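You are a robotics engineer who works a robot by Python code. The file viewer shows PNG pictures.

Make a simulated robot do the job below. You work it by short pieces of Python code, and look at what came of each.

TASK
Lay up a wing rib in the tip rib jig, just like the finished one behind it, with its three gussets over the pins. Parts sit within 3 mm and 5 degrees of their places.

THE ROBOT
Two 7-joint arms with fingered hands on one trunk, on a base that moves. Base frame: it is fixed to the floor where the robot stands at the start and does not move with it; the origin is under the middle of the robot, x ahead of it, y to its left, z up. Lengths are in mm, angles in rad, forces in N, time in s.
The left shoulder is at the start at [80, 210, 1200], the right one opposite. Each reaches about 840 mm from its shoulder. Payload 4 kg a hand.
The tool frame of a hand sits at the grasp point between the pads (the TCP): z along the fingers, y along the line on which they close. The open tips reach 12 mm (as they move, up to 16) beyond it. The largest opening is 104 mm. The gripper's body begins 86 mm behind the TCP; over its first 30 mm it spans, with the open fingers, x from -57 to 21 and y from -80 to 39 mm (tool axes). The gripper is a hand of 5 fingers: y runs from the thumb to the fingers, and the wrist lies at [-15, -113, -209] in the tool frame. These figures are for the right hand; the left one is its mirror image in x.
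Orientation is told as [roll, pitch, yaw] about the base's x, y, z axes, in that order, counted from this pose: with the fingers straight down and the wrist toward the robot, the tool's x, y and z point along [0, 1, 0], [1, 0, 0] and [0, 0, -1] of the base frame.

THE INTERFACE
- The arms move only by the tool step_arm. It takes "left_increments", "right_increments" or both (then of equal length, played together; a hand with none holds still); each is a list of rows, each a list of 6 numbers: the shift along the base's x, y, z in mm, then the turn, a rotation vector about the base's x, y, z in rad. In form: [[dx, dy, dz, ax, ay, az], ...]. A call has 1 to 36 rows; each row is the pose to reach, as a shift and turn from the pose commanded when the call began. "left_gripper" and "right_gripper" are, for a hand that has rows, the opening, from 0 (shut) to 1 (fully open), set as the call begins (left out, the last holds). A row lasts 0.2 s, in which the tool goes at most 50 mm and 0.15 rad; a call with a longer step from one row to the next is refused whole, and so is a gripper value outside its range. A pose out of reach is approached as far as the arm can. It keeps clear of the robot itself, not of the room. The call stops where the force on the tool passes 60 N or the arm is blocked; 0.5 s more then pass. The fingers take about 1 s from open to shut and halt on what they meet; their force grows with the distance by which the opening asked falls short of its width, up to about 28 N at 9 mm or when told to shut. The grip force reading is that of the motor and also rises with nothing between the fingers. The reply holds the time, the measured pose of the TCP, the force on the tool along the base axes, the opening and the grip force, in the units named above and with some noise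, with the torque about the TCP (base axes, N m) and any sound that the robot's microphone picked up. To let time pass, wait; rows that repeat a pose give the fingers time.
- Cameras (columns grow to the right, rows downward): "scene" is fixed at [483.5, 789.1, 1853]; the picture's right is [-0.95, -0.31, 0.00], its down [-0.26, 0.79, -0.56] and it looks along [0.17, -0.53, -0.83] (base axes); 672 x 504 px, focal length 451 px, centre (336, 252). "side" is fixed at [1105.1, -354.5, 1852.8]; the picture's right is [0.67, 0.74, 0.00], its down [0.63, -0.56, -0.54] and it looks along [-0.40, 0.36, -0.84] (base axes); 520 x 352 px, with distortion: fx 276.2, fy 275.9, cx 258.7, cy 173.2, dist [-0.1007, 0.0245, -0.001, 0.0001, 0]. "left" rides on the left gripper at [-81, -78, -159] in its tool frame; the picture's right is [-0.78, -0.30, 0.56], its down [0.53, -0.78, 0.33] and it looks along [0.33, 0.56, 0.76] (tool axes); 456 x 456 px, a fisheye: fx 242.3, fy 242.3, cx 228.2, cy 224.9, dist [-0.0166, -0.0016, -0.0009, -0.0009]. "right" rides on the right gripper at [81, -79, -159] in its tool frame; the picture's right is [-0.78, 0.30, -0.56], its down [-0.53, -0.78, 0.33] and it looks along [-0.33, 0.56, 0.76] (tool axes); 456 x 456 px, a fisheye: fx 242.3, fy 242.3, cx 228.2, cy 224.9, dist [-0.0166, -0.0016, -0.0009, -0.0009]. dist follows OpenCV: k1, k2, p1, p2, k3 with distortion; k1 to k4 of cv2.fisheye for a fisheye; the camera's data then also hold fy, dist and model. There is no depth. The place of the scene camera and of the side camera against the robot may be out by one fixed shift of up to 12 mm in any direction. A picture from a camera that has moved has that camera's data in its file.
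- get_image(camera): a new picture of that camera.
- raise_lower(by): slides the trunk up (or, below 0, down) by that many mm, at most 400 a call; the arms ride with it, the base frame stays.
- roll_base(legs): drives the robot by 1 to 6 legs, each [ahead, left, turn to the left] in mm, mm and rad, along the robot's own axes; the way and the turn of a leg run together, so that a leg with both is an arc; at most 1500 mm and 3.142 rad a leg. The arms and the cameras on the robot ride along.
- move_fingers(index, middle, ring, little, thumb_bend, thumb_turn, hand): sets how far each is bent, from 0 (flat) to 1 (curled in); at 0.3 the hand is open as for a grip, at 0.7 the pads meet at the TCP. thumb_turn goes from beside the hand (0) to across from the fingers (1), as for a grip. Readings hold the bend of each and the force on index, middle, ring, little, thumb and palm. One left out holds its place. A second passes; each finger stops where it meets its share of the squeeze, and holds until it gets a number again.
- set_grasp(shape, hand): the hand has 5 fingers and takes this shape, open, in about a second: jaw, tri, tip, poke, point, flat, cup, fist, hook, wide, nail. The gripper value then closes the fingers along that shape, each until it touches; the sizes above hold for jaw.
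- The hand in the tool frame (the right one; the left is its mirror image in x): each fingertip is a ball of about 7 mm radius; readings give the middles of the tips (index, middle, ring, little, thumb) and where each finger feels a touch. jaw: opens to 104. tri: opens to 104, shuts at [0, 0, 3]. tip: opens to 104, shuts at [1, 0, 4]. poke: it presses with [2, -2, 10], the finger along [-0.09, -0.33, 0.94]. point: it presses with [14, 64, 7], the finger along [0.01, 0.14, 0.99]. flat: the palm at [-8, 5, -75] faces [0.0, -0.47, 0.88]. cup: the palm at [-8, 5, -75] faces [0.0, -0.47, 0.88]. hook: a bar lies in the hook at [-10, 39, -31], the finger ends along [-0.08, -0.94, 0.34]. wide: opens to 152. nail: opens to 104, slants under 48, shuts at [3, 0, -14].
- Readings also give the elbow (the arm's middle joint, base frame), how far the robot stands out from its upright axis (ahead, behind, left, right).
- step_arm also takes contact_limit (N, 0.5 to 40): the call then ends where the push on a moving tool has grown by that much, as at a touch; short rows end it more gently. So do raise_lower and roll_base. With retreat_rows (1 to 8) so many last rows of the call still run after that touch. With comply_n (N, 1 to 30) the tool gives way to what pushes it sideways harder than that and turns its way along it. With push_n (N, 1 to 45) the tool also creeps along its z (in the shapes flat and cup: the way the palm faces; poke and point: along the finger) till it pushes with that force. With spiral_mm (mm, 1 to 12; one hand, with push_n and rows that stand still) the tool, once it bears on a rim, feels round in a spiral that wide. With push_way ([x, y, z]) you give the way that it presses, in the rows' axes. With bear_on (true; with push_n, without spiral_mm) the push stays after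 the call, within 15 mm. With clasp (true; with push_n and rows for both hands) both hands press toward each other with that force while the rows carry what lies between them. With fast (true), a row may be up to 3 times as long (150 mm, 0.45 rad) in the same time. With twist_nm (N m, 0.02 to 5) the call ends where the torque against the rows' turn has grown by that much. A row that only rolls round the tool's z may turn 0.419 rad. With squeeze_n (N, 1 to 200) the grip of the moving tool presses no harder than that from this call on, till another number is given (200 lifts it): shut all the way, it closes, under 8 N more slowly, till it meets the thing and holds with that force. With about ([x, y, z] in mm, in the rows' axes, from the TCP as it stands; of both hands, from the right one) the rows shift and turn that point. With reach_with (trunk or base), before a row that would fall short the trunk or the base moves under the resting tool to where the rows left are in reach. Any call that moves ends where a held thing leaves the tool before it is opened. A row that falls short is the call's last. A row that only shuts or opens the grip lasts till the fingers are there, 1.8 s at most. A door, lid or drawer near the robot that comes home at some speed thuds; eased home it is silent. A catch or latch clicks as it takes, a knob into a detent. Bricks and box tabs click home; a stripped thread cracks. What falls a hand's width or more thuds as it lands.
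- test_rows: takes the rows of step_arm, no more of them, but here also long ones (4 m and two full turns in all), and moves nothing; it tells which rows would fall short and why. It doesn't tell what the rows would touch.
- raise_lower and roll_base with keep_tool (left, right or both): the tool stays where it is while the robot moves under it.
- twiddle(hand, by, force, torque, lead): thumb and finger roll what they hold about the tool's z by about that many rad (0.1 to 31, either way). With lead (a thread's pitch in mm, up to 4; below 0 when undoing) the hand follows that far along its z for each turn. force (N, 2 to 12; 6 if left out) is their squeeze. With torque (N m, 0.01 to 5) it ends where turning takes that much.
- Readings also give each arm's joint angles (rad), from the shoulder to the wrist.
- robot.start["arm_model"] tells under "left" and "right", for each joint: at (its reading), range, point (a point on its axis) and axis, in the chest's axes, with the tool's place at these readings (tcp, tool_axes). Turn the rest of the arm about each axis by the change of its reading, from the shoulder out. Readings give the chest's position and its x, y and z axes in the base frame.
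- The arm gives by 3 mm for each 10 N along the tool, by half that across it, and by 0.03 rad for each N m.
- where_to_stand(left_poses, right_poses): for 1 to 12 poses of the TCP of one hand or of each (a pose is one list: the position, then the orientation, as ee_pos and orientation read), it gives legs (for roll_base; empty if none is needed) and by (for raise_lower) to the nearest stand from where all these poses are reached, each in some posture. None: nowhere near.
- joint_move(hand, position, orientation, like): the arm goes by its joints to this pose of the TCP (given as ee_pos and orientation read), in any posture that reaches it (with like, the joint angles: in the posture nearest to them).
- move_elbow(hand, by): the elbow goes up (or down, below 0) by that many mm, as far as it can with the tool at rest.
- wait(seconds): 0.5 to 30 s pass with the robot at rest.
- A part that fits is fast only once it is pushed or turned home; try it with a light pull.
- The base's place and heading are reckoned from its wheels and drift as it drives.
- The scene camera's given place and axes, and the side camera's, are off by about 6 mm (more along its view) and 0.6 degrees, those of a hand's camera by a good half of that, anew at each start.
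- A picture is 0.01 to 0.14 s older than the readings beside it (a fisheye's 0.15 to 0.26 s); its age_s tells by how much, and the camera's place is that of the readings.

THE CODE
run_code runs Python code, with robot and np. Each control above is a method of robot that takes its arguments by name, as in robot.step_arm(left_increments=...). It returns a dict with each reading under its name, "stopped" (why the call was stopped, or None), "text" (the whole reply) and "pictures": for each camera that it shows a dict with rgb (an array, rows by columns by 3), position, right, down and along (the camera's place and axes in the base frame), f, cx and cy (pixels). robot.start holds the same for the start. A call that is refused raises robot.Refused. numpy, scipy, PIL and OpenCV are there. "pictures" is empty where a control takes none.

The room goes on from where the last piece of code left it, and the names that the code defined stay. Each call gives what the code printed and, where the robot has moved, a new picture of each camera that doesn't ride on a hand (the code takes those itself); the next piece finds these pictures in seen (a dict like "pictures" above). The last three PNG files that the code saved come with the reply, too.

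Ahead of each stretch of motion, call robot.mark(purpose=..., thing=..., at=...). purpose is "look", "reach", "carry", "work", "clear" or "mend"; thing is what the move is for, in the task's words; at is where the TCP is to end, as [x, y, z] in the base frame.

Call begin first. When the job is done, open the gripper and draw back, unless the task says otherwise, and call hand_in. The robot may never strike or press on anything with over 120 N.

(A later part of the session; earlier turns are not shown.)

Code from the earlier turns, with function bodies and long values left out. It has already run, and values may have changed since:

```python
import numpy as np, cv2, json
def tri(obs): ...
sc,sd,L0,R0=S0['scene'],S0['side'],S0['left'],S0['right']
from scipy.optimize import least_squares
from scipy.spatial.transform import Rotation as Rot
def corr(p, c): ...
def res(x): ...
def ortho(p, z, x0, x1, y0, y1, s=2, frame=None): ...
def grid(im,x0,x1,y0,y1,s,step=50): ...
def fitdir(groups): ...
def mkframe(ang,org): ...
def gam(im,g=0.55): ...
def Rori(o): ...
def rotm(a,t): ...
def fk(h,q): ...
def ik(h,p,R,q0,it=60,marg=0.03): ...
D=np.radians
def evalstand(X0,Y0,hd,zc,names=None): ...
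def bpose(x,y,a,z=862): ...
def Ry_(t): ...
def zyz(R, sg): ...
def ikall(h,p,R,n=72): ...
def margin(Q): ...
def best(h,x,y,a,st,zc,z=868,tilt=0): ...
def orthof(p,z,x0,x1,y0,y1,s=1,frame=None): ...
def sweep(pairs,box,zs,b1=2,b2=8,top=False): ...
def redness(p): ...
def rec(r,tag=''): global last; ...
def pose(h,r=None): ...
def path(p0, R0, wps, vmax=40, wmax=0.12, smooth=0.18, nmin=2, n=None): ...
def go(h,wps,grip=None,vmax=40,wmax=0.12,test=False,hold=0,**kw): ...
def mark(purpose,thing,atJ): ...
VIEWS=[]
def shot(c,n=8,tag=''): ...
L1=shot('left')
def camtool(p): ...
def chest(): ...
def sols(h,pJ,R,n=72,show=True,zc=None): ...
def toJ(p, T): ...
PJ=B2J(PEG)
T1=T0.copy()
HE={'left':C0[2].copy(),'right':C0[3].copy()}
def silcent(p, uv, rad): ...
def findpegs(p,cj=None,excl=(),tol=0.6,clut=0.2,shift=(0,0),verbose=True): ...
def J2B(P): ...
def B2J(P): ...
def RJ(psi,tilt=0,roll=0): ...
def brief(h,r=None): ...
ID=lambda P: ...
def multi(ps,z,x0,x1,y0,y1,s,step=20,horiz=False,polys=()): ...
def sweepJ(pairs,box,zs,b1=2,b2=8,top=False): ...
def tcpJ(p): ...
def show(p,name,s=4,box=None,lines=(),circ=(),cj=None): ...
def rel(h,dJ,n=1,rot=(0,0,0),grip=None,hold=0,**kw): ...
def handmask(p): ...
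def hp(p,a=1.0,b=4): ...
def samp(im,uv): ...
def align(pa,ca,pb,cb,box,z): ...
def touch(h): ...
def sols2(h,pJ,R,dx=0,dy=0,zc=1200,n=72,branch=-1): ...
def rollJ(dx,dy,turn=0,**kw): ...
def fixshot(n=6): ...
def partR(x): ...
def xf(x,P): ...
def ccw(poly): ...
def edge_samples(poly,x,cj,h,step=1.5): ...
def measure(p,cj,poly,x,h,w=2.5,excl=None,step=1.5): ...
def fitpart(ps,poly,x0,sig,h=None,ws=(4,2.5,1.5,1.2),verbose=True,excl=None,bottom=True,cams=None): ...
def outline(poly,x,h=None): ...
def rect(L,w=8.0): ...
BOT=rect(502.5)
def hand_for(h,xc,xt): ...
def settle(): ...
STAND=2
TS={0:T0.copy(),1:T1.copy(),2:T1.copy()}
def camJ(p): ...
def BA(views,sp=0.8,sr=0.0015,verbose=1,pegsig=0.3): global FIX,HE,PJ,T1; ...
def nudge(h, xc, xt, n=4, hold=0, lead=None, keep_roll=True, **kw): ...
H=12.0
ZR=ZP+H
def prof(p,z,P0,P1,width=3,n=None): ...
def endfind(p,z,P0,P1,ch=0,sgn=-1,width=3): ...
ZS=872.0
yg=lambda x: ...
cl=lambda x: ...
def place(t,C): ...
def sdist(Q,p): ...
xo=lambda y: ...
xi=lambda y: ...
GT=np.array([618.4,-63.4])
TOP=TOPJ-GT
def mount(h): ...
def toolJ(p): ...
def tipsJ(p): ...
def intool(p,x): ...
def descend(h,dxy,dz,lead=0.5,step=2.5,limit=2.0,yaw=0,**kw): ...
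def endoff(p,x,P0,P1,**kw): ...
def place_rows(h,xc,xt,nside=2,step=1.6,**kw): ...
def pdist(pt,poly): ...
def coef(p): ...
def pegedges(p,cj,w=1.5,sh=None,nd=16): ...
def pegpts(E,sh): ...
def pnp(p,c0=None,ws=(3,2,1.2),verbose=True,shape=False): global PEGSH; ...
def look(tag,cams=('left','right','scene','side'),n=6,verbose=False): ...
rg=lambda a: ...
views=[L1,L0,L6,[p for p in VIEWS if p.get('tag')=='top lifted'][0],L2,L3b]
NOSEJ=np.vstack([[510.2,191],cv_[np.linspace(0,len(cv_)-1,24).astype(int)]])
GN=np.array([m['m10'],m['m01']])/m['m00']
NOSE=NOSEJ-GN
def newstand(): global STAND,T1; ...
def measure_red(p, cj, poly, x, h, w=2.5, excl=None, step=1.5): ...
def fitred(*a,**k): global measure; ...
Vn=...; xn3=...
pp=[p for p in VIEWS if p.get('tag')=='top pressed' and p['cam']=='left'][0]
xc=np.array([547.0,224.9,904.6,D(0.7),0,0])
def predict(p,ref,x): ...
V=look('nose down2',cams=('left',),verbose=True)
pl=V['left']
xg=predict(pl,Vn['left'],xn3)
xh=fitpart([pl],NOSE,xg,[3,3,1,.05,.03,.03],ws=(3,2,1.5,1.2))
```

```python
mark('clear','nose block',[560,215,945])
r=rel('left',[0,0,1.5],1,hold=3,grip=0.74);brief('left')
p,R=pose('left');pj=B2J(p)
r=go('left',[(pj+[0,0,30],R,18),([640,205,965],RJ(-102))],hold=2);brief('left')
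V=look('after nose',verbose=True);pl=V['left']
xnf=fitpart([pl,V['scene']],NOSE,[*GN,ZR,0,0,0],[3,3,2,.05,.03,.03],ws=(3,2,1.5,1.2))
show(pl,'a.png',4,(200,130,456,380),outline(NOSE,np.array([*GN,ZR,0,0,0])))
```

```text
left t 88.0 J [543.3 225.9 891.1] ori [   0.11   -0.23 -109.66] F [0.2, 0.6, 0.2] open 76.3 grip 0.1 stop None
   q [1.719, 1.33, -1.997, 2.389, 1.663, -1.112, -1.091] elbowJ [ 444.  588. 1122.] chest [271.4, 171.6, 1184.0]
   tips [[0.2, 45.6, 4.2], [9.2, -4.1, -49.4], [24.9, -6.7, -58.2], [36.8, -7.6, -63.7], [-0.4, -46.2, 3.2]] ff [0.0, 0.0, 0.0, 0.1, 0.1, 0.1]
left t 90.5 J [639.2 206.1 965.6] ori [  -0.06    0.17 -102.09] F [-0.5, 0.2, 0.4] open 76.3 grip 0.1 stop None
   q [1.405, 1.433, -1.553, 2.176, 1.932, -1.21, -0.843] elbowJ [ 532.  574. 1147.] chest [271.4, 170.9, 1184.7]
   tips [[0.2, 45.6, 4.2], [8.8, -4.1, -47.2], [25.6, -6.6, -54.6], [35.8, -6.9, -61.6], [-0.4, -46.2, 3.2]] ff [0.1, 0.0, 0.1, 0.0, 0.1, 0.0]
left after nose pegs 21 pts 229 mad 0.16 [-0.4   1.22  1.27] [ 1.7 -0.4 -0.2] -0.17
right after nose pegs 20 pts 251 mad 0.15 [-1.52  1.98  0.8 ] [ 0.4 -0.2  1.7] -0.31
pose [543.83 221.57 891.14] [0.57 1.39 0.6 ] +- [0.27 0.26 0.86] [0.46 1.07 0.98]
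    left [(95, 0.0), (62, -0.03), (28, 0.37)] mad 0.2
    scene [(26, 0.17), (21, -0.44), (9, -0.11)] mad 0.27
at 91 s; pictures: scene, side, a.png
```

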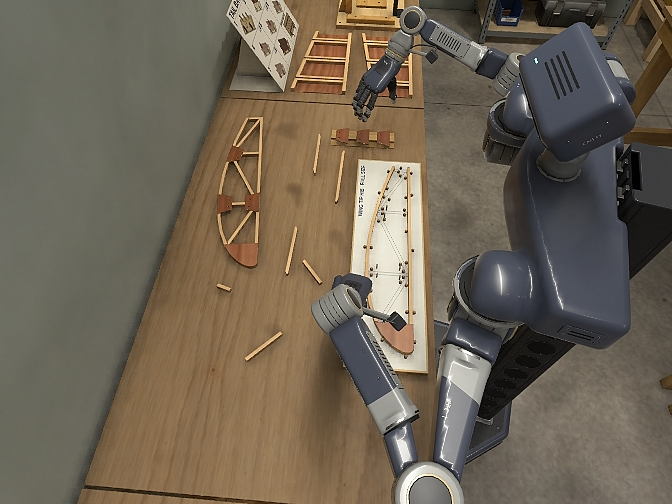

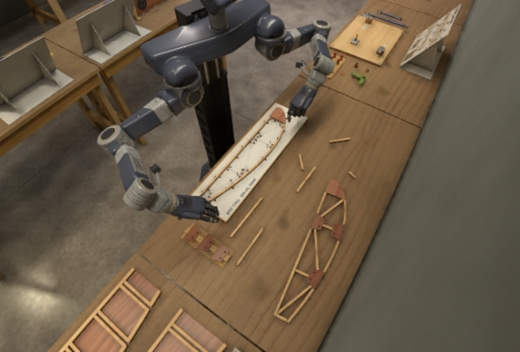

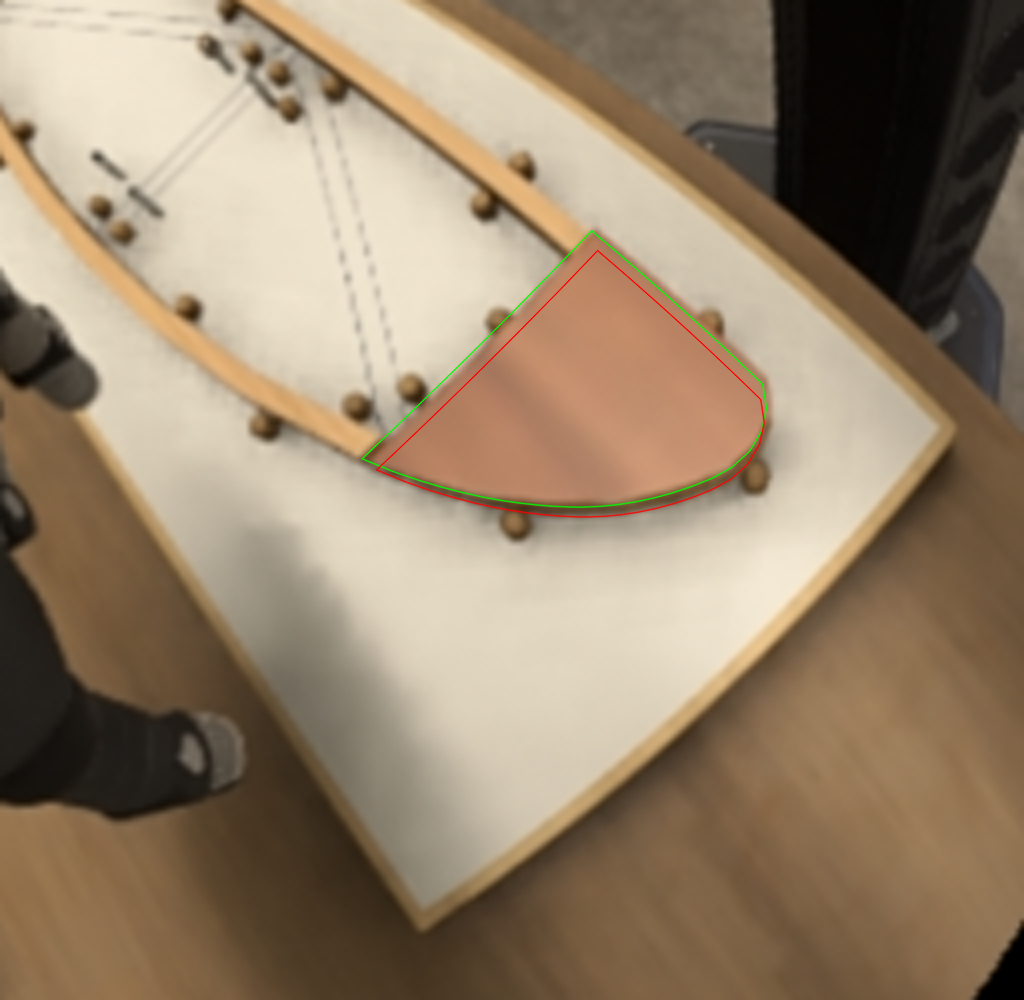

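```python
def seg(poly,y0,y1): return lambda P3,uv:(P3[:,1]<y0)|(P3[:,1]>y1)
def stripoff(p,y0,y1,verbose=False):
    # sideways offset (outward positive) of both strips between y0 and y1
    out=[]
    for poly,x0,sg in ((BOT,np.array([514.2,-61.2,ZR,0,0,0]),-1),(TOP,np.array([*GT,ZR,0,0,0]),1)):
        try: x=fitpart([p],poly,x0,[2,.001,.001,1e-5,1e-5,1e-5],ws=(2,1.5,1.2),excl=seg(poly,y0,y1),verbose=verbose,bottom=False);out.append((round(sg*(x[0]-x0[0]),2),len(fitpart.M[0])))
        except Exception as e: out.append(None)
    return out
for nm,(y0,y1) in {'nose':(120,185),'v1':(0,110),'mid':(-100,0),'v2':(-190,-100),'tail':(-308,-240)}.items():
    print(nm,[(p['cam'],stripoff(p,y0,y1)) for p in (pl,pp,V['right'],V['scene'])])
print('nominal gaps',[round(min(xi(y-4),xi(y+4))-518.2,2) for y in (51.5,-148.1,-308.9)])
pn=[p for p in VIEWS if p.get('tag')=='nose hover2'][0]
def fitstick(ps,x0,L0_,sigz=.01,**k):
    x=np.array(x0,float);L=L0_
    for it in range(2):
        x=fitpart(ps,rect(L),x,[3,3,sigz,.08,1e-4,1e-4],ws=(3,2,1.5,1.2),verbose=it==1,**k);es=[]
        for sg in (1,-1):
            e=[endoff(p,x,[0,sg*(L/2-5)],[0,sg*(L/2+5)]) for p in ps];es.append([(round(float(a[0][1]),1),float(a[1])) for a in e])
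        e1=np.median([a[0] for a in es[0]]);e2=np.median([a[0] for a in es[1]]);L=e1-e2;x[:3]=xf(x,[[0,(e1+e2)/2,0]])[0]
    print('   L',L,es);return x,L
xt_,Lt=fitstick([pn],[974.3,120,ZS,D(-107),0,0],35.5)
xv1,L1_=fitstick([pn,L1,V['scene']],[848,264,ZS,D(-44.5),0,0],99.5)
xv2,L2_=fitstick([L1,V['scene'],views[3]],[760,56,ZS,D(39),0,0],80)
xt0,_=fitstick([L1,V['scene'],sc],[972,119,ZS,D(-107),0,0],35.5)
```

```text
nose [('left', [(np.float64(-0.71), 34), (np.float64(-0.74), 61)]), ('left', [(np.float64(-0.34), 45), (np.float64(0.0), 0)]), ('right', [(np.float64(-0.54), 18), (np.float64(-1.15), 12)]), ('scene', [(np.float64(-0.04), 26), (np.float64(-0.65), 15)])]
v1 [('left', [(np.float64(-0.63), 56), (np.float64(-0.48), 62)]), ('left', [(np.float64(-0.41), 74), (np.float64(0.0), 0)]), ('right', [(np.float64(1.22), 57), (np.float64(-0.78), 24)]), ('scene', [(np.float64(0.1), 43), (np.float64(-0.08), 22)])]
mid [('left', [(np.float64(-0.39), 50), (np.float64(-0.96), 36)]), ('left', [(np.float64(-0.3), 12), (np.float64(0.0), 0)]), ('right', [(np.float64(-1.08), 53), (np.float64(-0.29), 34)]), ('scene', [(np.float64(-0.24), 41), (np.float64(-0.18), 32)])]
v2 [('left', [(np.float64(-0.04), 44), (np.float64(-1.07), 25)]), ('left', [(np.float64(-0.12), 47), (np.float64(-1.09), 51)]), ('right', [(np.float64(-1.32), 44), (np.float64(-0.36), 47)]), ('scene', [(np.float64(0.12), 38), (np.float64(0.04), 28)])]
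tail [('left', [(np.float64(-0.2), 34), (np.float64(-1.08), 10)]), ('left', [(np.float64(-0.17), 43), (np.float64(-1.19), 66)]), ('right', [(np.float64(-1.03), 35), (np.float64(0.25), 60)]), ('scene', [(np.float64(0.23), 28), (np.float64(-0.23), 21)])]
nominal gaps [np.float64(101.21), np.float64(81.53), np.float64(37.1)]
pose [974.18 120.2  872.  ] [-107.78    0.     -0.  ] +- [0.39 0.2  0.01] [0.9  0.01 0.01]
    left [(24, -0.02), (24, -0.0), (18, 0.01)] mad 0.11
   L 36.3 [[(18.1, 25.7)], [(-18.2, 43.9)]]
pose [849.51 264.34 872.  ] [-44.51   0.     0.  ] +- [0.2  0.21 0.01] [0.12 0.01 0.01]
    left [(91, 0.08), (90, 0.15), (0, None)] mad 0.13
    left [(30, -0.11), (30, 0.3), (0, None)] mad 0.27
    scene [(31, -0.08), (31, 0.14), (11, -0.29)] mad 0.12
   L 99.30000000000001 [[(49.8, 73.6), (47.8, 14.0), (48.2, 69.6)], [(-53.8, 52.5), (-50.8, 19.2), (-51.1, 52.6)]]
pose [760.14  56.48 872.  ] [39.29 -0.    0.  ] +- [0.43 0.51 0.01] [0.48 0.01 0.01]
    left [(26, 0.08), (26, -0.04), (0, None)] mad 0.11
    scene [(20, 0.17), (20, -0.09), (2, -0.3)] mad 0.14
    left [(24, 0.14), (25, 0.28), (25, -0.12)] mad 0.21
   L 79.30000000000001 [[(39.7, 24.0), (39.6, 67.2), (40.5, 25.6)], [(-39.6, 20.2), (-40.6, 38.4), (-39.4, 16.1)]]
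pose [972.76 119.72 872.  ] [-107.51    0.     -0.  ] +- [0.68 0.39 0.01] [1.8  0.01 0.01]
    left [(9, 0.07), (10, -0.07), (2, 0.22)] mad 0.09
    scene [(10, 0.1), (11, 0.01), (2, -0.15)] mad 0.07
    scene [(10, 0.09), (11, 0.01), (2, -0.1)] mad 0.06
   L 35.8 [[(17.6, 8.7), (18.2, 38.1), (18.1, 37.2)], [(-19.4, 17.6), (-17.6, 71.0), (-17.7, 58.8)]]
at 91 s; pictures: none, as the robot has not moved
```

```python
def Rcam(c): return np.array([c['right'],c['down'],c['along']]).T
def restand(verbose=True):
    global T1
    vs=[p for p in VIEWS if p.get('stand')==STAND and 'E' in p and len(p['E'])>60]
    def f(t):
        r=[]
        for p in vs:
            b=toJ(corr(p,HE[p['cam']]),t);w=1 if p['cam']=='left' else 0.6
            r+=[w*(b['position']-p['J']['position'])/0.8,w*Rot.from_matrix(Rcam(b)@Rcam(p['J']).T).as_rotvec()/0.002]
        return np.concatenate(r)
    s=least_squares(f,T1,x_scale=[1,1,1,.002]);TS[STAND][:]=s.x;T1=TS[STAND]
    if verbose: print('stand',STAND,len(vs),T1,'rms',np.sqrt(np.mean(s.fun**2)).round(2))
restand()
xv1,L1_=fitstick([L1,V['scene'],sc],[848,264,ZS,D(-44.5),0,0],99.5)
LV1,LV2,LT=100.0,80.3,36.1
mark('reach','main post',[xv1[0],xv1[1],873])
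psi=np.degrees(xv1[3])
wp=[([xv1[0]-10,xv1[1]-3,935],RJ(psi-3)),([xv1[0],xv1[1],886],RJ(psi),20)]
t=go('left',wp,test=True)
if 'every row' in t['text']:
    r=go('left',wp,grip=0.23,hold=2);brief('left')
    V=look('v1 hover',cams=('left',),verbose=True);pl=V['left']
    x=fitpart([pl],rect(LV1),xv1,[3,3,.01,.06,1e-4,1e-4]);print(toolJ(pl)[0],intool(pl,x)[0])
    show(pl,'a.png',5,(150,170,340,345),outline(rect(LV1),x)[:1],circ=[(c,7.5) for c in tipsJ(pl)[[0,4]]])
```

```text
stand 3 8 [ -2.026 -10.653  -0.001   0.246] rms 0.65
pose [848.28 263.55 872.  ] [-44.56  -0.    -0.  ] +- [0.44 0.44 0.01] [0.33 0.01 0.01]
    left [(30, 0.04), (30, 0.15), (0, None)] mad 0.11
    scene [(31, 0.05), (31, 0.03), (10, -0.35)] mad 0.06
    scene [(31, 0.05), (31, 0.03), (10, -0.39)] mad 0.06
   L 99.4 [[(49.2, 14.0), (49.6, 71.1), (49.6, 74.9)], [(-49.5, 19.4), (-49.8, 53.2), (-49.8, 55.9)]]
13 every row is in reach
left fingertips at the last pose, as now bent (base frame): [[796.0, 428.0, 882.0], [759.0, 461.0, 933.0], [764.0, 476.0, 941.0], [769.0, 486.0, 948.0], [718.0, 474.0, 883.0]]
left t 93.8 J [850.1 264.7 885.5] ori [  0.06   0.11 -44.26] F [0.1, 0.3, -0.4] open 24.2 grip 0.1 stop None
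   q [1.295, 1.398, -1.756, 1.737, 1.417, -0.777, -0.086] elbowJ [ 565.  561. 1137.] chest [271.8, 172.3, 1186.0]
   tips [[0.4, 19.1, 3.7], [9.7, -2.7, -47.2], [25.0, -7.9, -55.5], [35.8, -6.9, -61.6], [-0.1, -20.7, 2.3]] ff [0.1, 0.0, 0.1, 0.1, 0.0, 0.1]
few pegs
pose [849.8 264.3 872. ] [-44.23  -0.    -0.  ] +- [0.23 0.24 0.01] [0.24 0.01 0.01]
    left [(53, 0.08), (54, 0.07), (38, 0.03)] mad 0.11
[849.148 262.778 885.98 ] [ 1.515 -0.54  13.986]
at 94 s; pictures: scene, side, a.png
```

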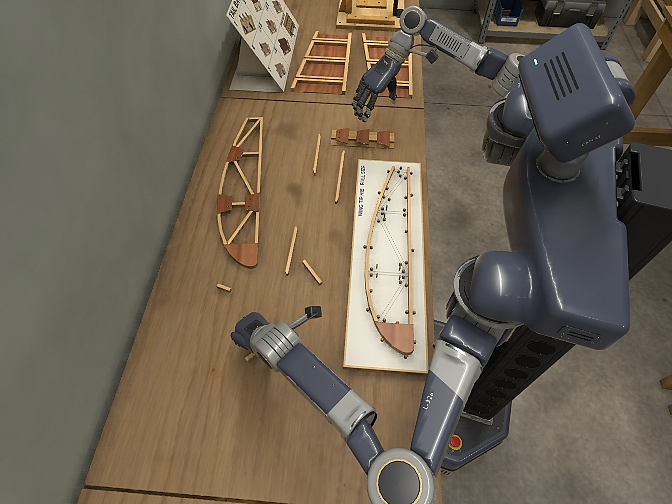

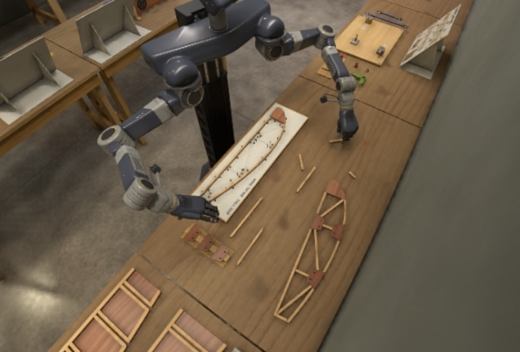

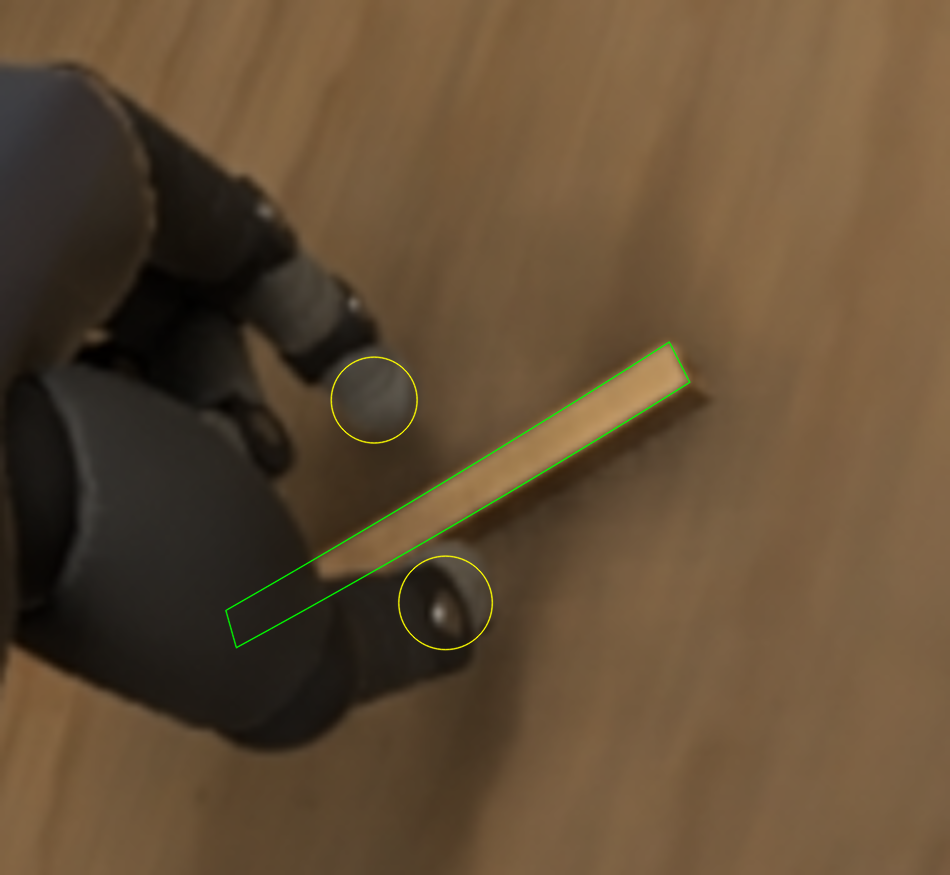

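```python
def pick(h,p,x,off=(0,0),squeeze=10,extra=2.5,yc=-0.8,zt=873.5,lift=0.3):
    t,R=toolJ(p);g=R.T@(xf(x,[[*off,0]])[0]-t);d=R@np.array([g[0],g[1]-yc,0])
    r=descend(h,d[:2],zt-t[2]-extra,step=2.2);brief(h)
    if not r['stopped']:
        r=descend(h,(0,0),-3,step=1.0);brief(h)
    r=rel(h,[0,0,lift],1,hold=3,grip=0.0,squeeze_n=squeeze);brief(h);touch(h)
pick('left',pl,x)
Vg=look('v1 gripped',cams=('left',));pg=Vg['left']
xg=fitpart([pg],rect(LV1),x,[3,3,.01,.1,1e-4,.1],ws=(6,4,3,2,1.5,1.2));print(toolJ(pg)[0],intool(pg,xg)[0])
show(pg,'a.png',5,(150,170,340,345),outline(rect(LV1),xg),circ=[(c,7.5) for c in tipsJ(pg)[[0,4]]])
```

```text
left t 95.9 J [851.1 262.8 873.2] ori [  0.06   0.11 -44.26] F [-0.2, -0.1, -0.4] open 24.2 grip 0.1 stop stopped in row 7 (left hand): the force on the tool changed by as much as was asked; the commanded pose now lies on the row's line, as far along as the tool got
   q [1.292, 1.379, -1.78, 1.717, 1.405, -0.752, -0.098] elbowJ [ 565.  562. 1130.] chest [272.0, 172.3, 1185.5]
   tips [[0.4, 19.1, 3.7], [9.7, -2.7, -47.2], [25.0, -7.9, -55.5], [35.8, -6.9, -61.6], [-0.1, -20.7, 2.3]] ff [0.0, 0.1, 0.1, 0.0, 0.0, 0.1]
left t 98.0 J [850.8 262.3 873.1] ori [  0.06   0.06 -44.26] F [0.8, 0.9, 1.0] open 1.2 grip 9.8 stop None
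   q [1.292, 1.379, -1.782, 1.719, 1.403, -0.752, -0.094] elbowJ [ 566.  560. 1129.] chest [271.8, 172.3, 1185.6]
   tips [[-2.0, 8.5, 2.6], [9.9, -3.6, -57.0], [24.5, -7.4, -63.9], [35.7, -6.3, -69.0], [0.2, -10.0, 3.3]] ff [10.8, 0.1, 0.1, 0.0, 9.9, 0.0]
['left_mean force: [0.27, 0.07, 0.84]', 'left_ft_torque: [0.02, 0.0, -0.03]', 'left_touch: [[-1.5, 4.1, 5.6], -, -, -, [-1.6, -4.0, 3.0]]'] []
few pegs
pose [850.97 263.36 872.  ] [-52.45  -0.     3.27] +- [0.24 0.21 0.01] [0.29 0.01 1.35]
    left [(46, 0.06), (38, 0.03), (38, 0.13)] mad 0.11
[850.667 263.993 872.868] [-0.24   0.661  0.866]
at 98 s; pictures: scene, side, a.png
```

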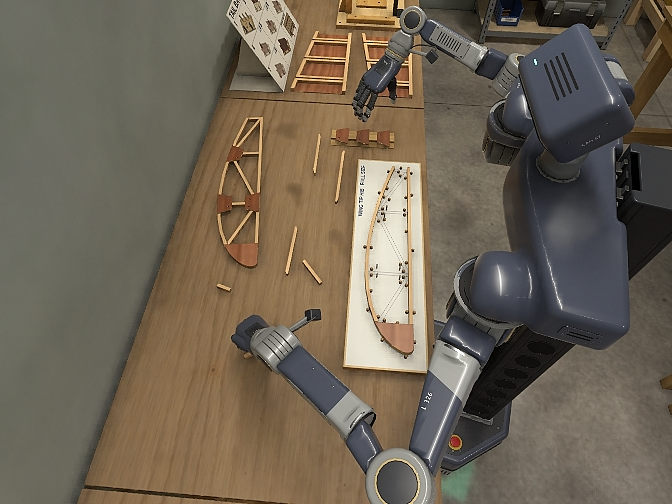

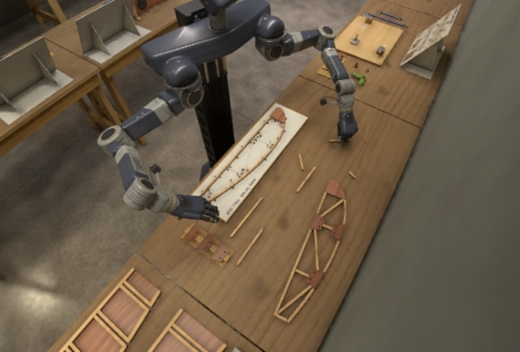

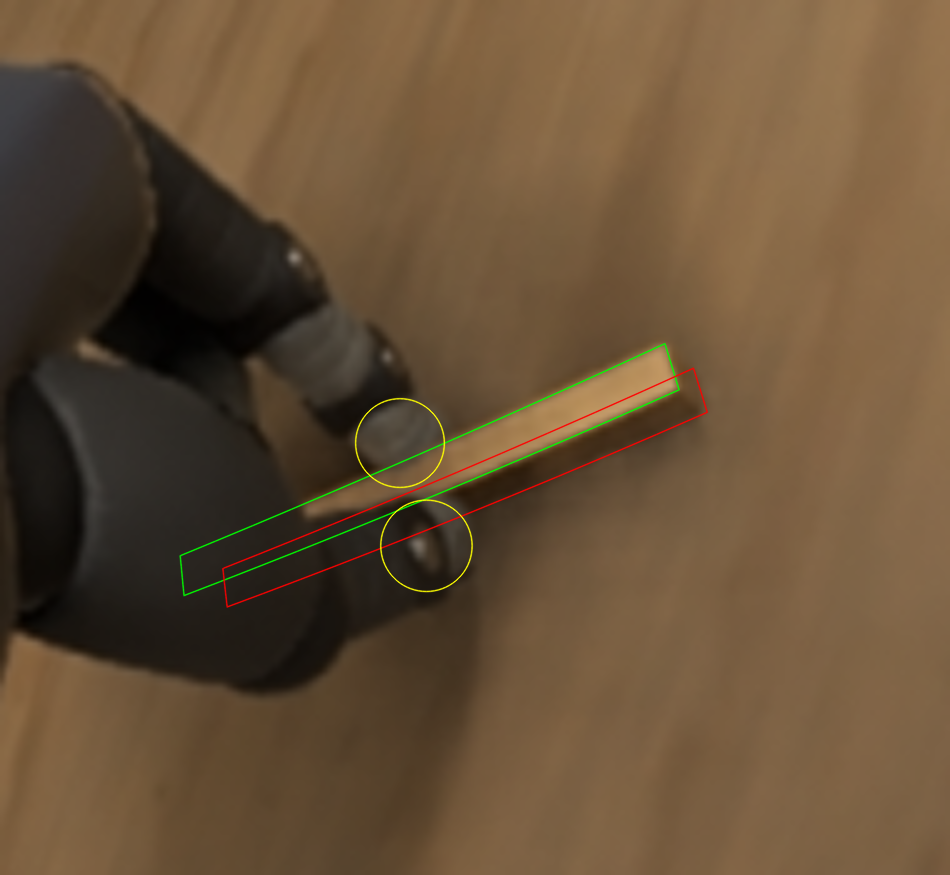

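```python
YV1=(PJ[26,1]+PJ[27,1]+PJ[28,1]+PJ[29,1])/4;print(YV1)
mark('carry','main post',[569,YV1,891])
xg[5]=0
a=hand_for('left',xg,xg+[0,0,14,0,0,0]);b=hand_for('left',xg,[810,230,935,D(-58),0,0]);c=hand_for('left',xg,[575,YV1+4,932,D(-90),D(4),0]);d=hand_for('left',xg,[570.5,YV1,909,D(-90),D(4),0])
wp=[(a[0],a[1],10),b,c,(d[0],d[1],14)]
t=go('left',wp,test=True)
if 'every row' in t['text']:
    r=go('left',wp,hold=2);brief('left');touch('left')
    V=look('v1 hover jig',verbose=True);pl=V['left']
    xp=predict(pl,pg,xg);print(xp[:3],np.degrees(xp[3:]))
    xh=fitpart([pl,V['right'],V['side']],rect(LV1),xp,[3,3,1,.1,.03,.1],ws=(4,3,2,1.5,1.2))
    show(pl,'a.png',5,(150,140,360,345),outline(rect(LV1),xh));show(V['right'],'b.png',12,(55,15,135,75),outline(rect(LV1),xh)[:1])
```

```text
51.549841807661544
15 every row is in reach
left fingertips at the last pose, as now bent (base frame): [[539.0, 170.0, 906.0], [541.0, 184.0, 967.0], [554.0, 193.0, 975.0], [563.0, 197.0, 981.0], [534.0, 188.0, 907.0]]
left t 101.8 J [570.3  52.1 909.8] ori [  3.84  -0.4  -81.96] F [0.3, -0.8, -0.2] open 1.2 grip 9.6 stop None
   q [0.672, 1.299, -1.836, 2.388, 0.763, -1.082, 0.641] elbowJ [ 693.  438. 1106.] chest [271.0, 170.5, 1180.8]
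   tips [[-2.7, 7.8, 3.9], [9.9, -2.4, -57.4], [25.9, -4.8, -64.6], [36.9, -5.6, -69.9], [-2.7, -9.7, 2.6]] ff [10.0, 0.0, 0.0, 0.1, 10.0, 0.1]
['left_mean force: [-0.04, -0.06, 0.07]', 'left_ft_torque: [-0.02, 0.01, 0.0]', 'left_touch: [[-2.0, 3.8, 4.0], -, -, -, [-1.7, -4.2, 3.1]]'] []
left v1 hover jig pegs 24 pts 240 mad 0.17 [ 0.16 -0.67  0.05] [ 0.4  0.5 -0.1] -0.1
right v1 hover jig pegs 20 pts 250 mad 0.16 [-0.68  1.66 -0.06] [ 1.1 -0.9  0.3] -0.33
[569.93   52.157 910.09 ] [-90.032   3.96   -0.106]
pose [569.95  51.54 909.2 ] [-86.38   3.68   0.15] +- [0.36 0.48 0.56] [0.79 0.87 3.33]
    left [(21, 0.03), (29, 0.02), (3, 0.29)] mad 0.11
    right [(7, -0.5), (12, 0.2), (2, -0.56)] mad 0.35
    side [(5, 0.28), (3, -0.18), (0, None)] mad 0.39
at 102 s; pictures: scene, side, a.png, b.png
```

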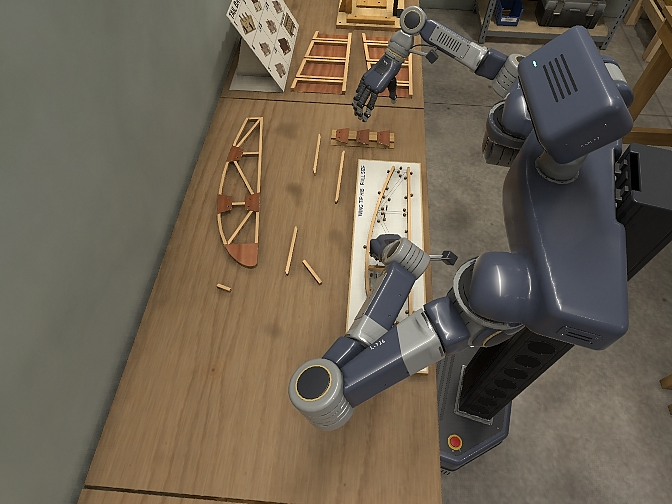

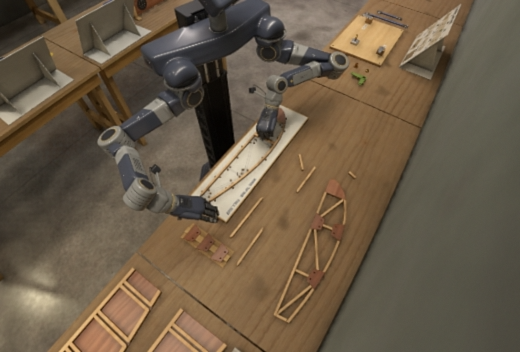

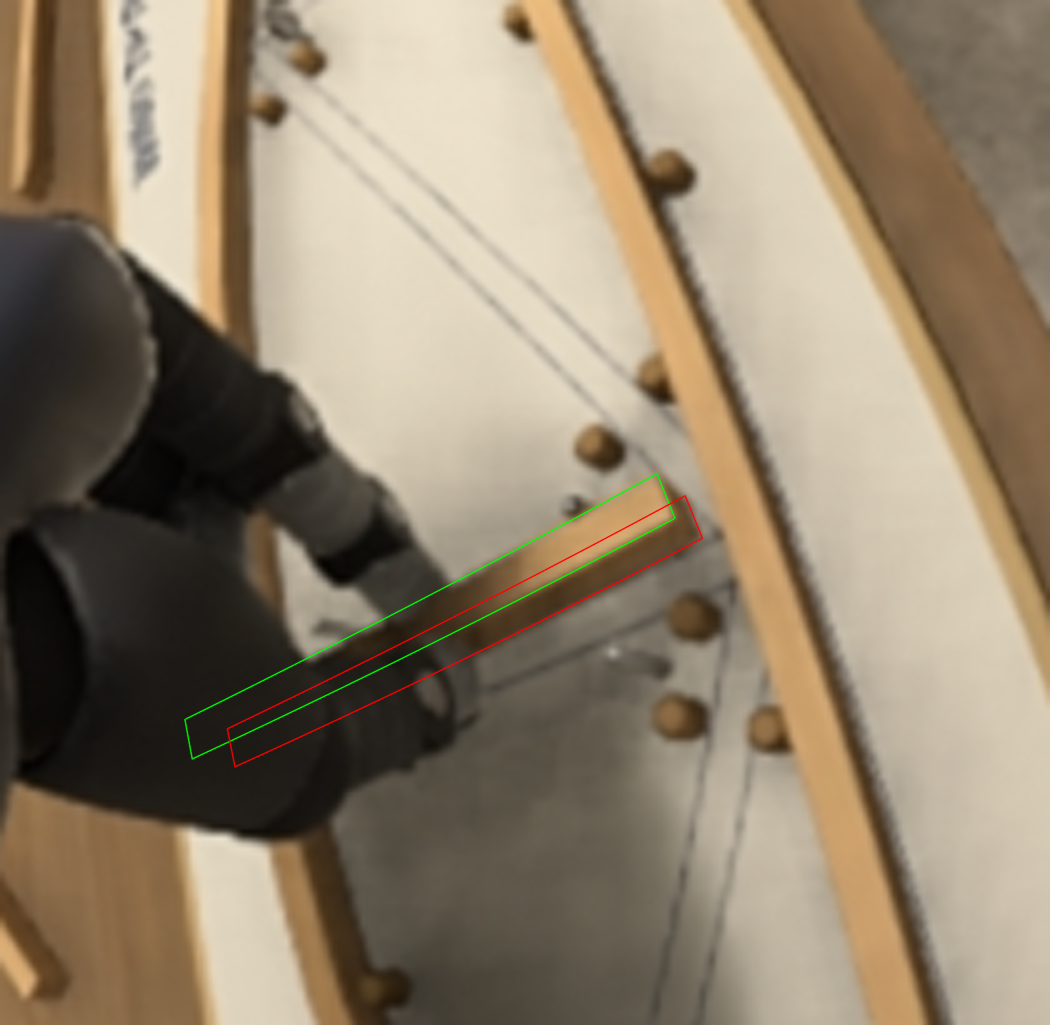

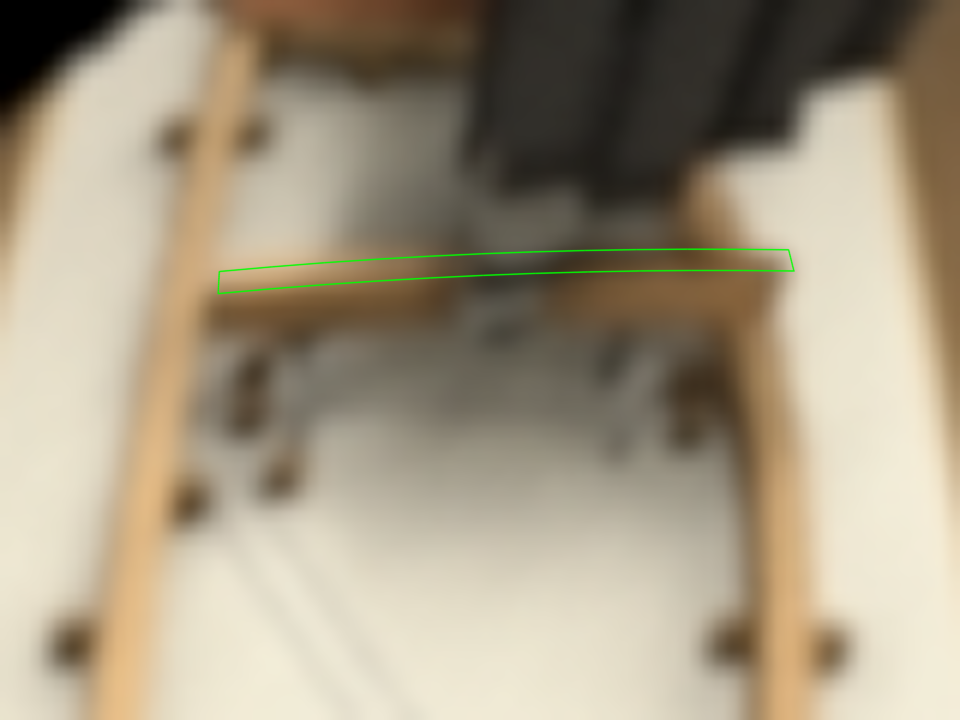

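```python
xh[2]=909.5;xh[5]=0
xt=np.array([570.6,YV1,902.3,D(-90),D(4),0])
r=place_rows('left',xh,xt,step=2.0,contact_limit=3);brief('left');settle()
V=look('v1 toe',verbose=True);pl2=V['left']
xp=predict(pl2,pl,xh);print(xp[:3],np.degrees(xp[3:]))
xh2=fitpart([pl2,V['right']],rect(LV1),xp,[3,3,.7,.1,.02,.05],ws=(3,2,1.5,1.2))
print('near end',xf(xh2,[[0,-LV1/2,0],[0,-LV1/2,-H]]),'far',xf(xh2,[[0,LV1/2,-H]]),stripoff(pl2,-20,130))
show(pl2,'a.png',7,(200,190,340,330),outline(rect(LV1),xh2))
```

```text
left t 103.4 J [569.8  51.4 903.2] ori [  4.13  -0.8  -85.57] F [0.1, 0.7, -0.4] open 1.2 grip 10.2 stop None
   q [0.695, 1.302, -1.874, 2.367, 0.773, -1.011, 0.555] elbowJ [ 688.  440. 1107.] chest [271.0, 170.4, 1180.8]
   tips [[-2.7, 7.8, 3.9], [9.9, -2.4, -57.4], [25.9, -4.8, -64.6], [36.9, -5.6, -69.9], [-2.5, -10.3, 2.7]] ff [9.9, 0.0, 0.0, 0.0, 10.1, 0.1]
left v1 toe pegs 23 pts 229 mad 0.16 [-0.37  1.64 -0.94] [-0.1 -0.3 -0.9] -0.12
right v1 toe pegs 20 pts 251 mad 0.17 [-0.77  1.69 -0.08] [ 1.2 -0.8  0.6] -0.33
[570.035  50.649 901.986] [-89.968   4.162  -0.3  ]
pose [569.22  50.07 901.75] [-85.02   3.96   0.34] +- [0.37 0.64 0.52] [1.1 0.8 2.4]
    left [(20, -0.03), (21, -0.07), (7, 0.68)] mad 0.22
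    right [(8, 0.26), (11, 0.28), (0, None)] mad 0.3
near end [[519.529  45.735 898.3  ]
 [520.348  45.878 886.329]] far [[619.732  54.544 893.235]] [(np.float64(-0.03), 139), (np.float64(-1.41), 80)]
at 104 s; pictures: scene, side, a.png
```

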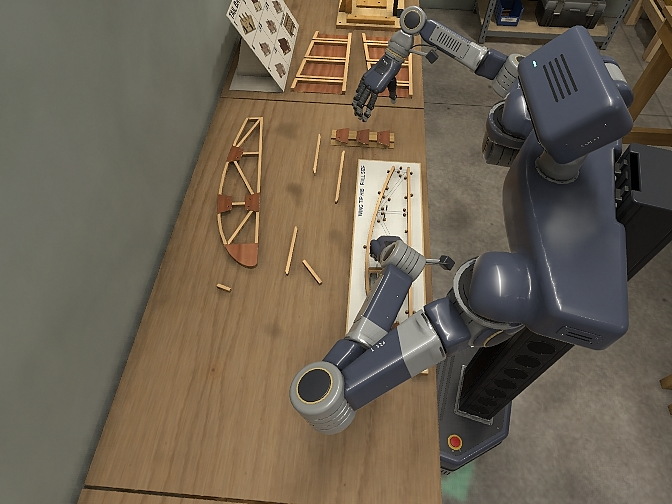

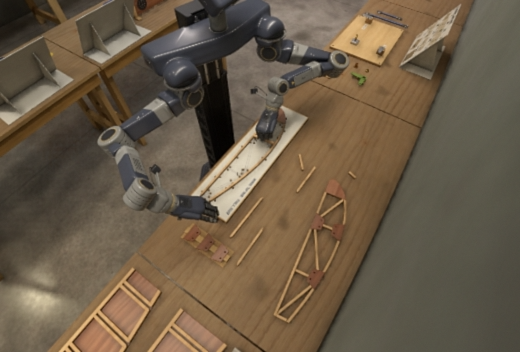

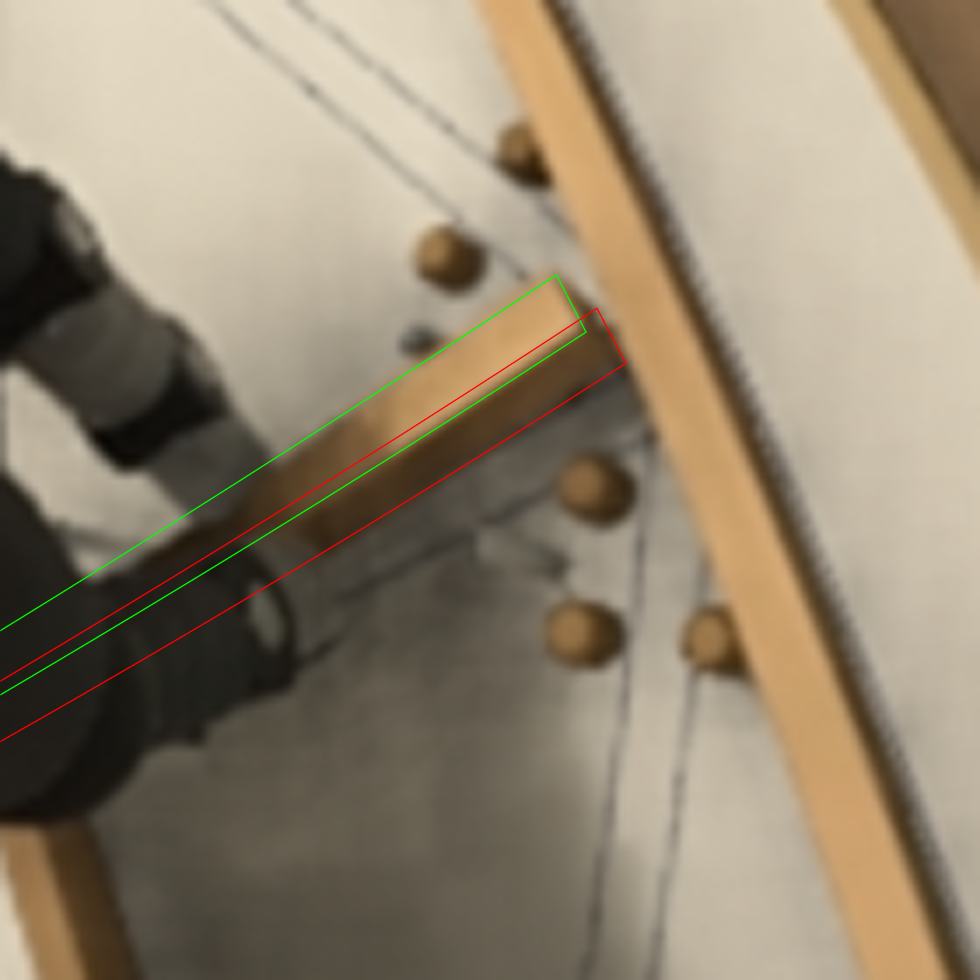

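```python
xh2=fitpart([pl2,V['right']],rect(LV1),xh2,[3,3,.7,.2,.02,.05],ws=(3,2,1.5,1.2))
xh2[5]=0
xt=np.array([570.2,YV1,902.0,D(-90),D(4),0])
r=nudge('left',xh2,xt,2,hold=2);brief('left')
V=look('v1 toe2',verbose=True);pl3=V['left']
xp=predict(pl3,pl2,xh2);print(xp[:3],np.degrees(xp[3:]))
xh3=fitpart([pl3,V['right']],rect(LV1),xp,[3,3,.7,.2,.02,.05],ws=(5,3,2,1.5,1.2))
print('near end',xf(xh3,[[0,-LV1/2,0],[0,-LV1/2,-H]]),'far',xf(xh3,[[0,LV1/2,-H]]))
show(pl3,'a.png',7,(200,190,340,330),outline(rect(LV1),xh3))
```

```text
pose [569.25  51.1  901.63] [-82.73   3.88  -0.54] +- [0.36 0.57 0.53] [0.92 0.81 2.32]
    left [(19, 0.15), (30, 0.07), (6, 0.45)] mad 0.12
    right [(7, 0.48), (11, 0.16), (0, None)] mad 0.33
left t 104.7 J [571.4  52.6 904.3] ori [  4.07  -0.52 -92.73] F [-0.2, 0.6, -0.2] open 1.1 grip 10.0 stop None
   q [0.707, 1.388, -1.88, 2.332, 0.916, -0.88, 0.391] elbowJ [ 692.  446. 1131.] chest [271.1, 170.4, 1181.2]
   tips [[-2.7, 7.8, 3.9], [9.9, -2.4, -57.4], [25.9, -4.8, -64.6], [36.9, -5.6, -69.9], [-1.9, -10.4, 3.3]] ff [10.0, 0.0, 0.0, 0.1, 9.9, 0.1]
left v1 toe2 pegs 25 pts 238 mad 0.17 [-1.66  0.1  -0.47] [-0.4 -2.3 -0.9] -0.12
right v1 toe2 pegs 20 pts 250 mad 0.17 [-0.12  1.33  0.52] [1.1 0.5 1. ] -0.33
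[570.724  51.847 902.056] [-89.945   3.838   0.219]
pose [571.23  51.58 901.7 ] [-91.49   4.    -0.53] +- [0.37 0.53 0.47] [0.86 0.78 2.02]
    left [(18, -0.03), (28, 0.01), (5, -0.09)] mad 0.1
    right [(10, -0.9), (12, 0.05), (3, 0.9)] mad 0.35
near end [[521.365  52.879 898.213]
 [522.2    52.747 886.243]] far [[621.922  50.149 893.224]]
at 105 s; pictures: scene, side, a.png
```

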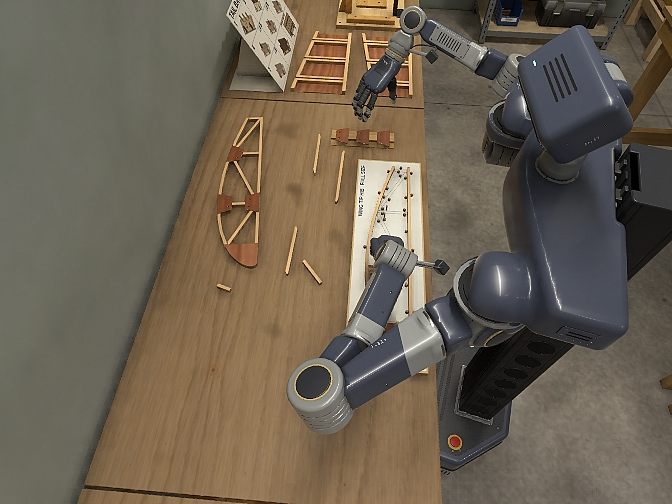

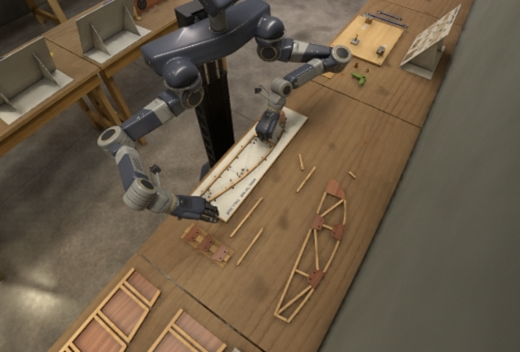

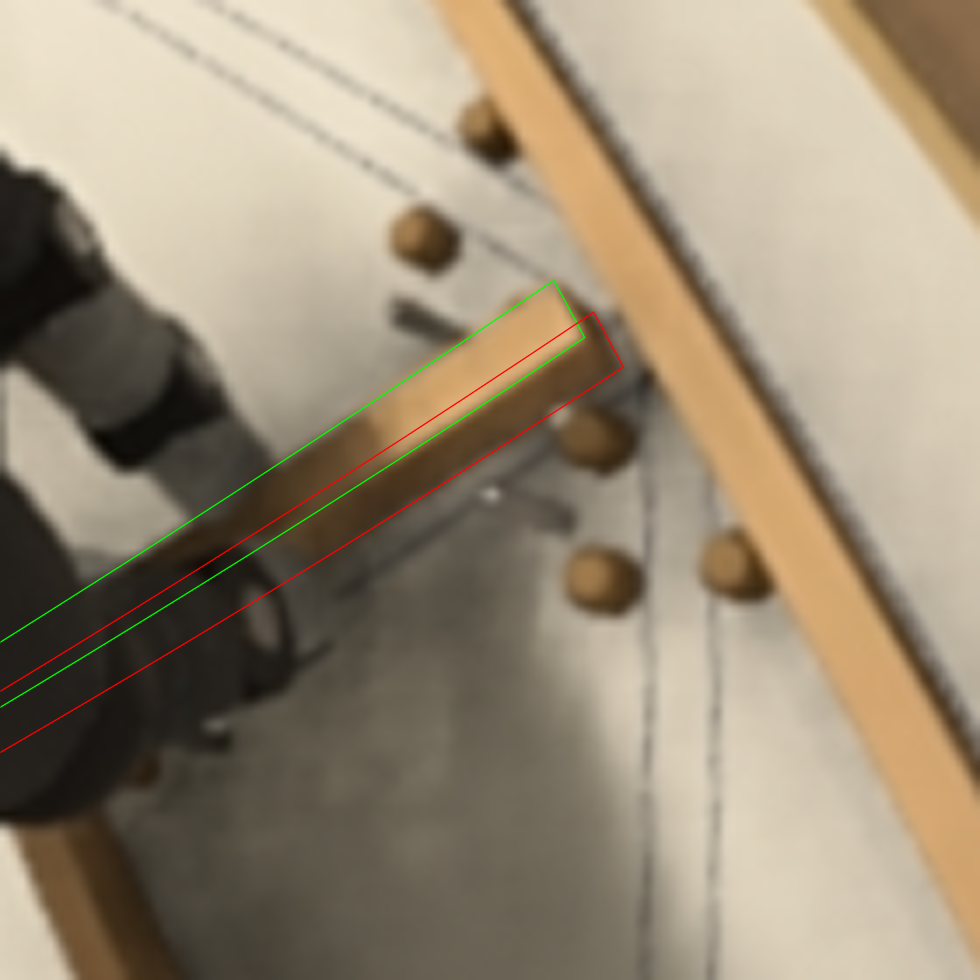

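```python
def through(h,xc,xs,step=1.5,astep=1.5,**kw):
    xc=np.array(xc,float);p,R=pose(h);pj=B2J(p);Rz=Rot.from_euler('z',T1[3]).as_matrix();rows=[];x0=xc
    for x1 in xs:
        x1=np.array(x1,float);n=max(1,int(np.ceil(max(np.linalg.norm(x1[:3]-x0[:3])/step,np.degrees(np.abs(x1[3:]-x0[3:]).max())/astep))))
        for i in range(n):
            x=x0+(x1-x0)*(i+1)/n;dR=partR(x)@partR(xc).T;d=dR@(pj-xc[:3])+x[:3]-pj
            rows.append(np.r_[Rz@d,Rz@Rot.from_matrix(dR).as_rotvec()])
        x0=x1
    return rec(robot.step_arm(**{h+'_increments':np.round(rows,5).tolist()},**kw))
xh3[5]=0;a=D(-90.2)
r=through('left',xh3,[[569.5,YV1,901.5,a,D(4),0],[567.0,YV1,901.0,a,D(4),0],[567.2,YV1,897.3,a,0,0],[567.3,YV1,891.3,a,0,0]],contact_limit=4);brief('left');touch('left');settle()
V=look('v1 in',verbose=True);pl4=V['left']
xp=predict(pl4,pl3,xh3);print(xp[:3],np.degrees(xp[3:]))
xh4=fitpart([pl4,V['right']],rect(LV1),xp,[3,3,.7,.2,.03,.05],ws=(5,3,2,1.5,1.2))
print('near end',xf(xh4,[[0,-LV1/2,0],[0,-LV1/2,-H]]),'far',xf(xh4,[[0,LV1/2,-H]]),stripoff(pl4,-20,130))
show(pl4,'a.png',7,(200,190,340,330),outline(rect(LV1),xh4));show(V['right'],'b.png',12,(55,15,135,75),outline(rect(LV1),xh4)[:1])
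```

```text
left t 107.7 J [567.5  51.4 894.3] ori [  0.23  -0.8  -91.47] F [1.3, 0.8, 0.6] open 0.9 grip 9.9 stop stopped in row 12 (left hand): the force on the tool changed by as much as was asked; the commanded pose now lies on the row's line, as far along as the tool got
   q [0.728, 1.368, -1.902, 2.297, 0.976, -0.836, 0.36] elbowJ [ 691.  452. 1127.] chest [271.4, 170.6, 1181.2]
   tips [[-1.3, 8.3, 4.1], [9.9, -2.4, -57.4], [25.9, -4.8, -64.6], [36.9, -5.6, -69.9], [-1.9, -10.4, 3.3]] ff [10.2, 0.0, 0.1, 0.0, 10.3, 0.1]
['left_ft_torque: [0.0, -0.01, 0.0]', 'left_touch: [[-2.2, 2.6, 3.5], -, -, -, [-2.2, -5.5, 3.1]]'] []
left v1 in pegs 25 pts 247 mad 0.18 [-0.75 -0.5  -0.99] [ 0.4 -0.6  1.3] -0.08
right v1 in pegs 20 pts 254 mad 0.16 [-0.26  1.39  0.25] [1.4 0.6 0.8] -0.34
[567.809  51.363 893.583] [-90.448   0.005  -0.11 ]
pose [568.85  51.69 893.72] [-89.5   -0.97  -0.58] +- [0.29 0.48 0.52] [0.81 0.94 1.92]
    left [(22, 0.04), (32, -0.01), (10, 0.09)] mad 0.08
    right [(11, -0.68), (12, -0.51), (3, -1.04)] mad 0.67
near end [[518.863  51.261 894.562]
 [518.661  51.138 882.564]] far [[618.643  52.004 880.874]] [(np.float64(1.01), 125), (np.float64(0.0), 0)]
at 108 s; pictures: scene, side, a.png, b.png
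```

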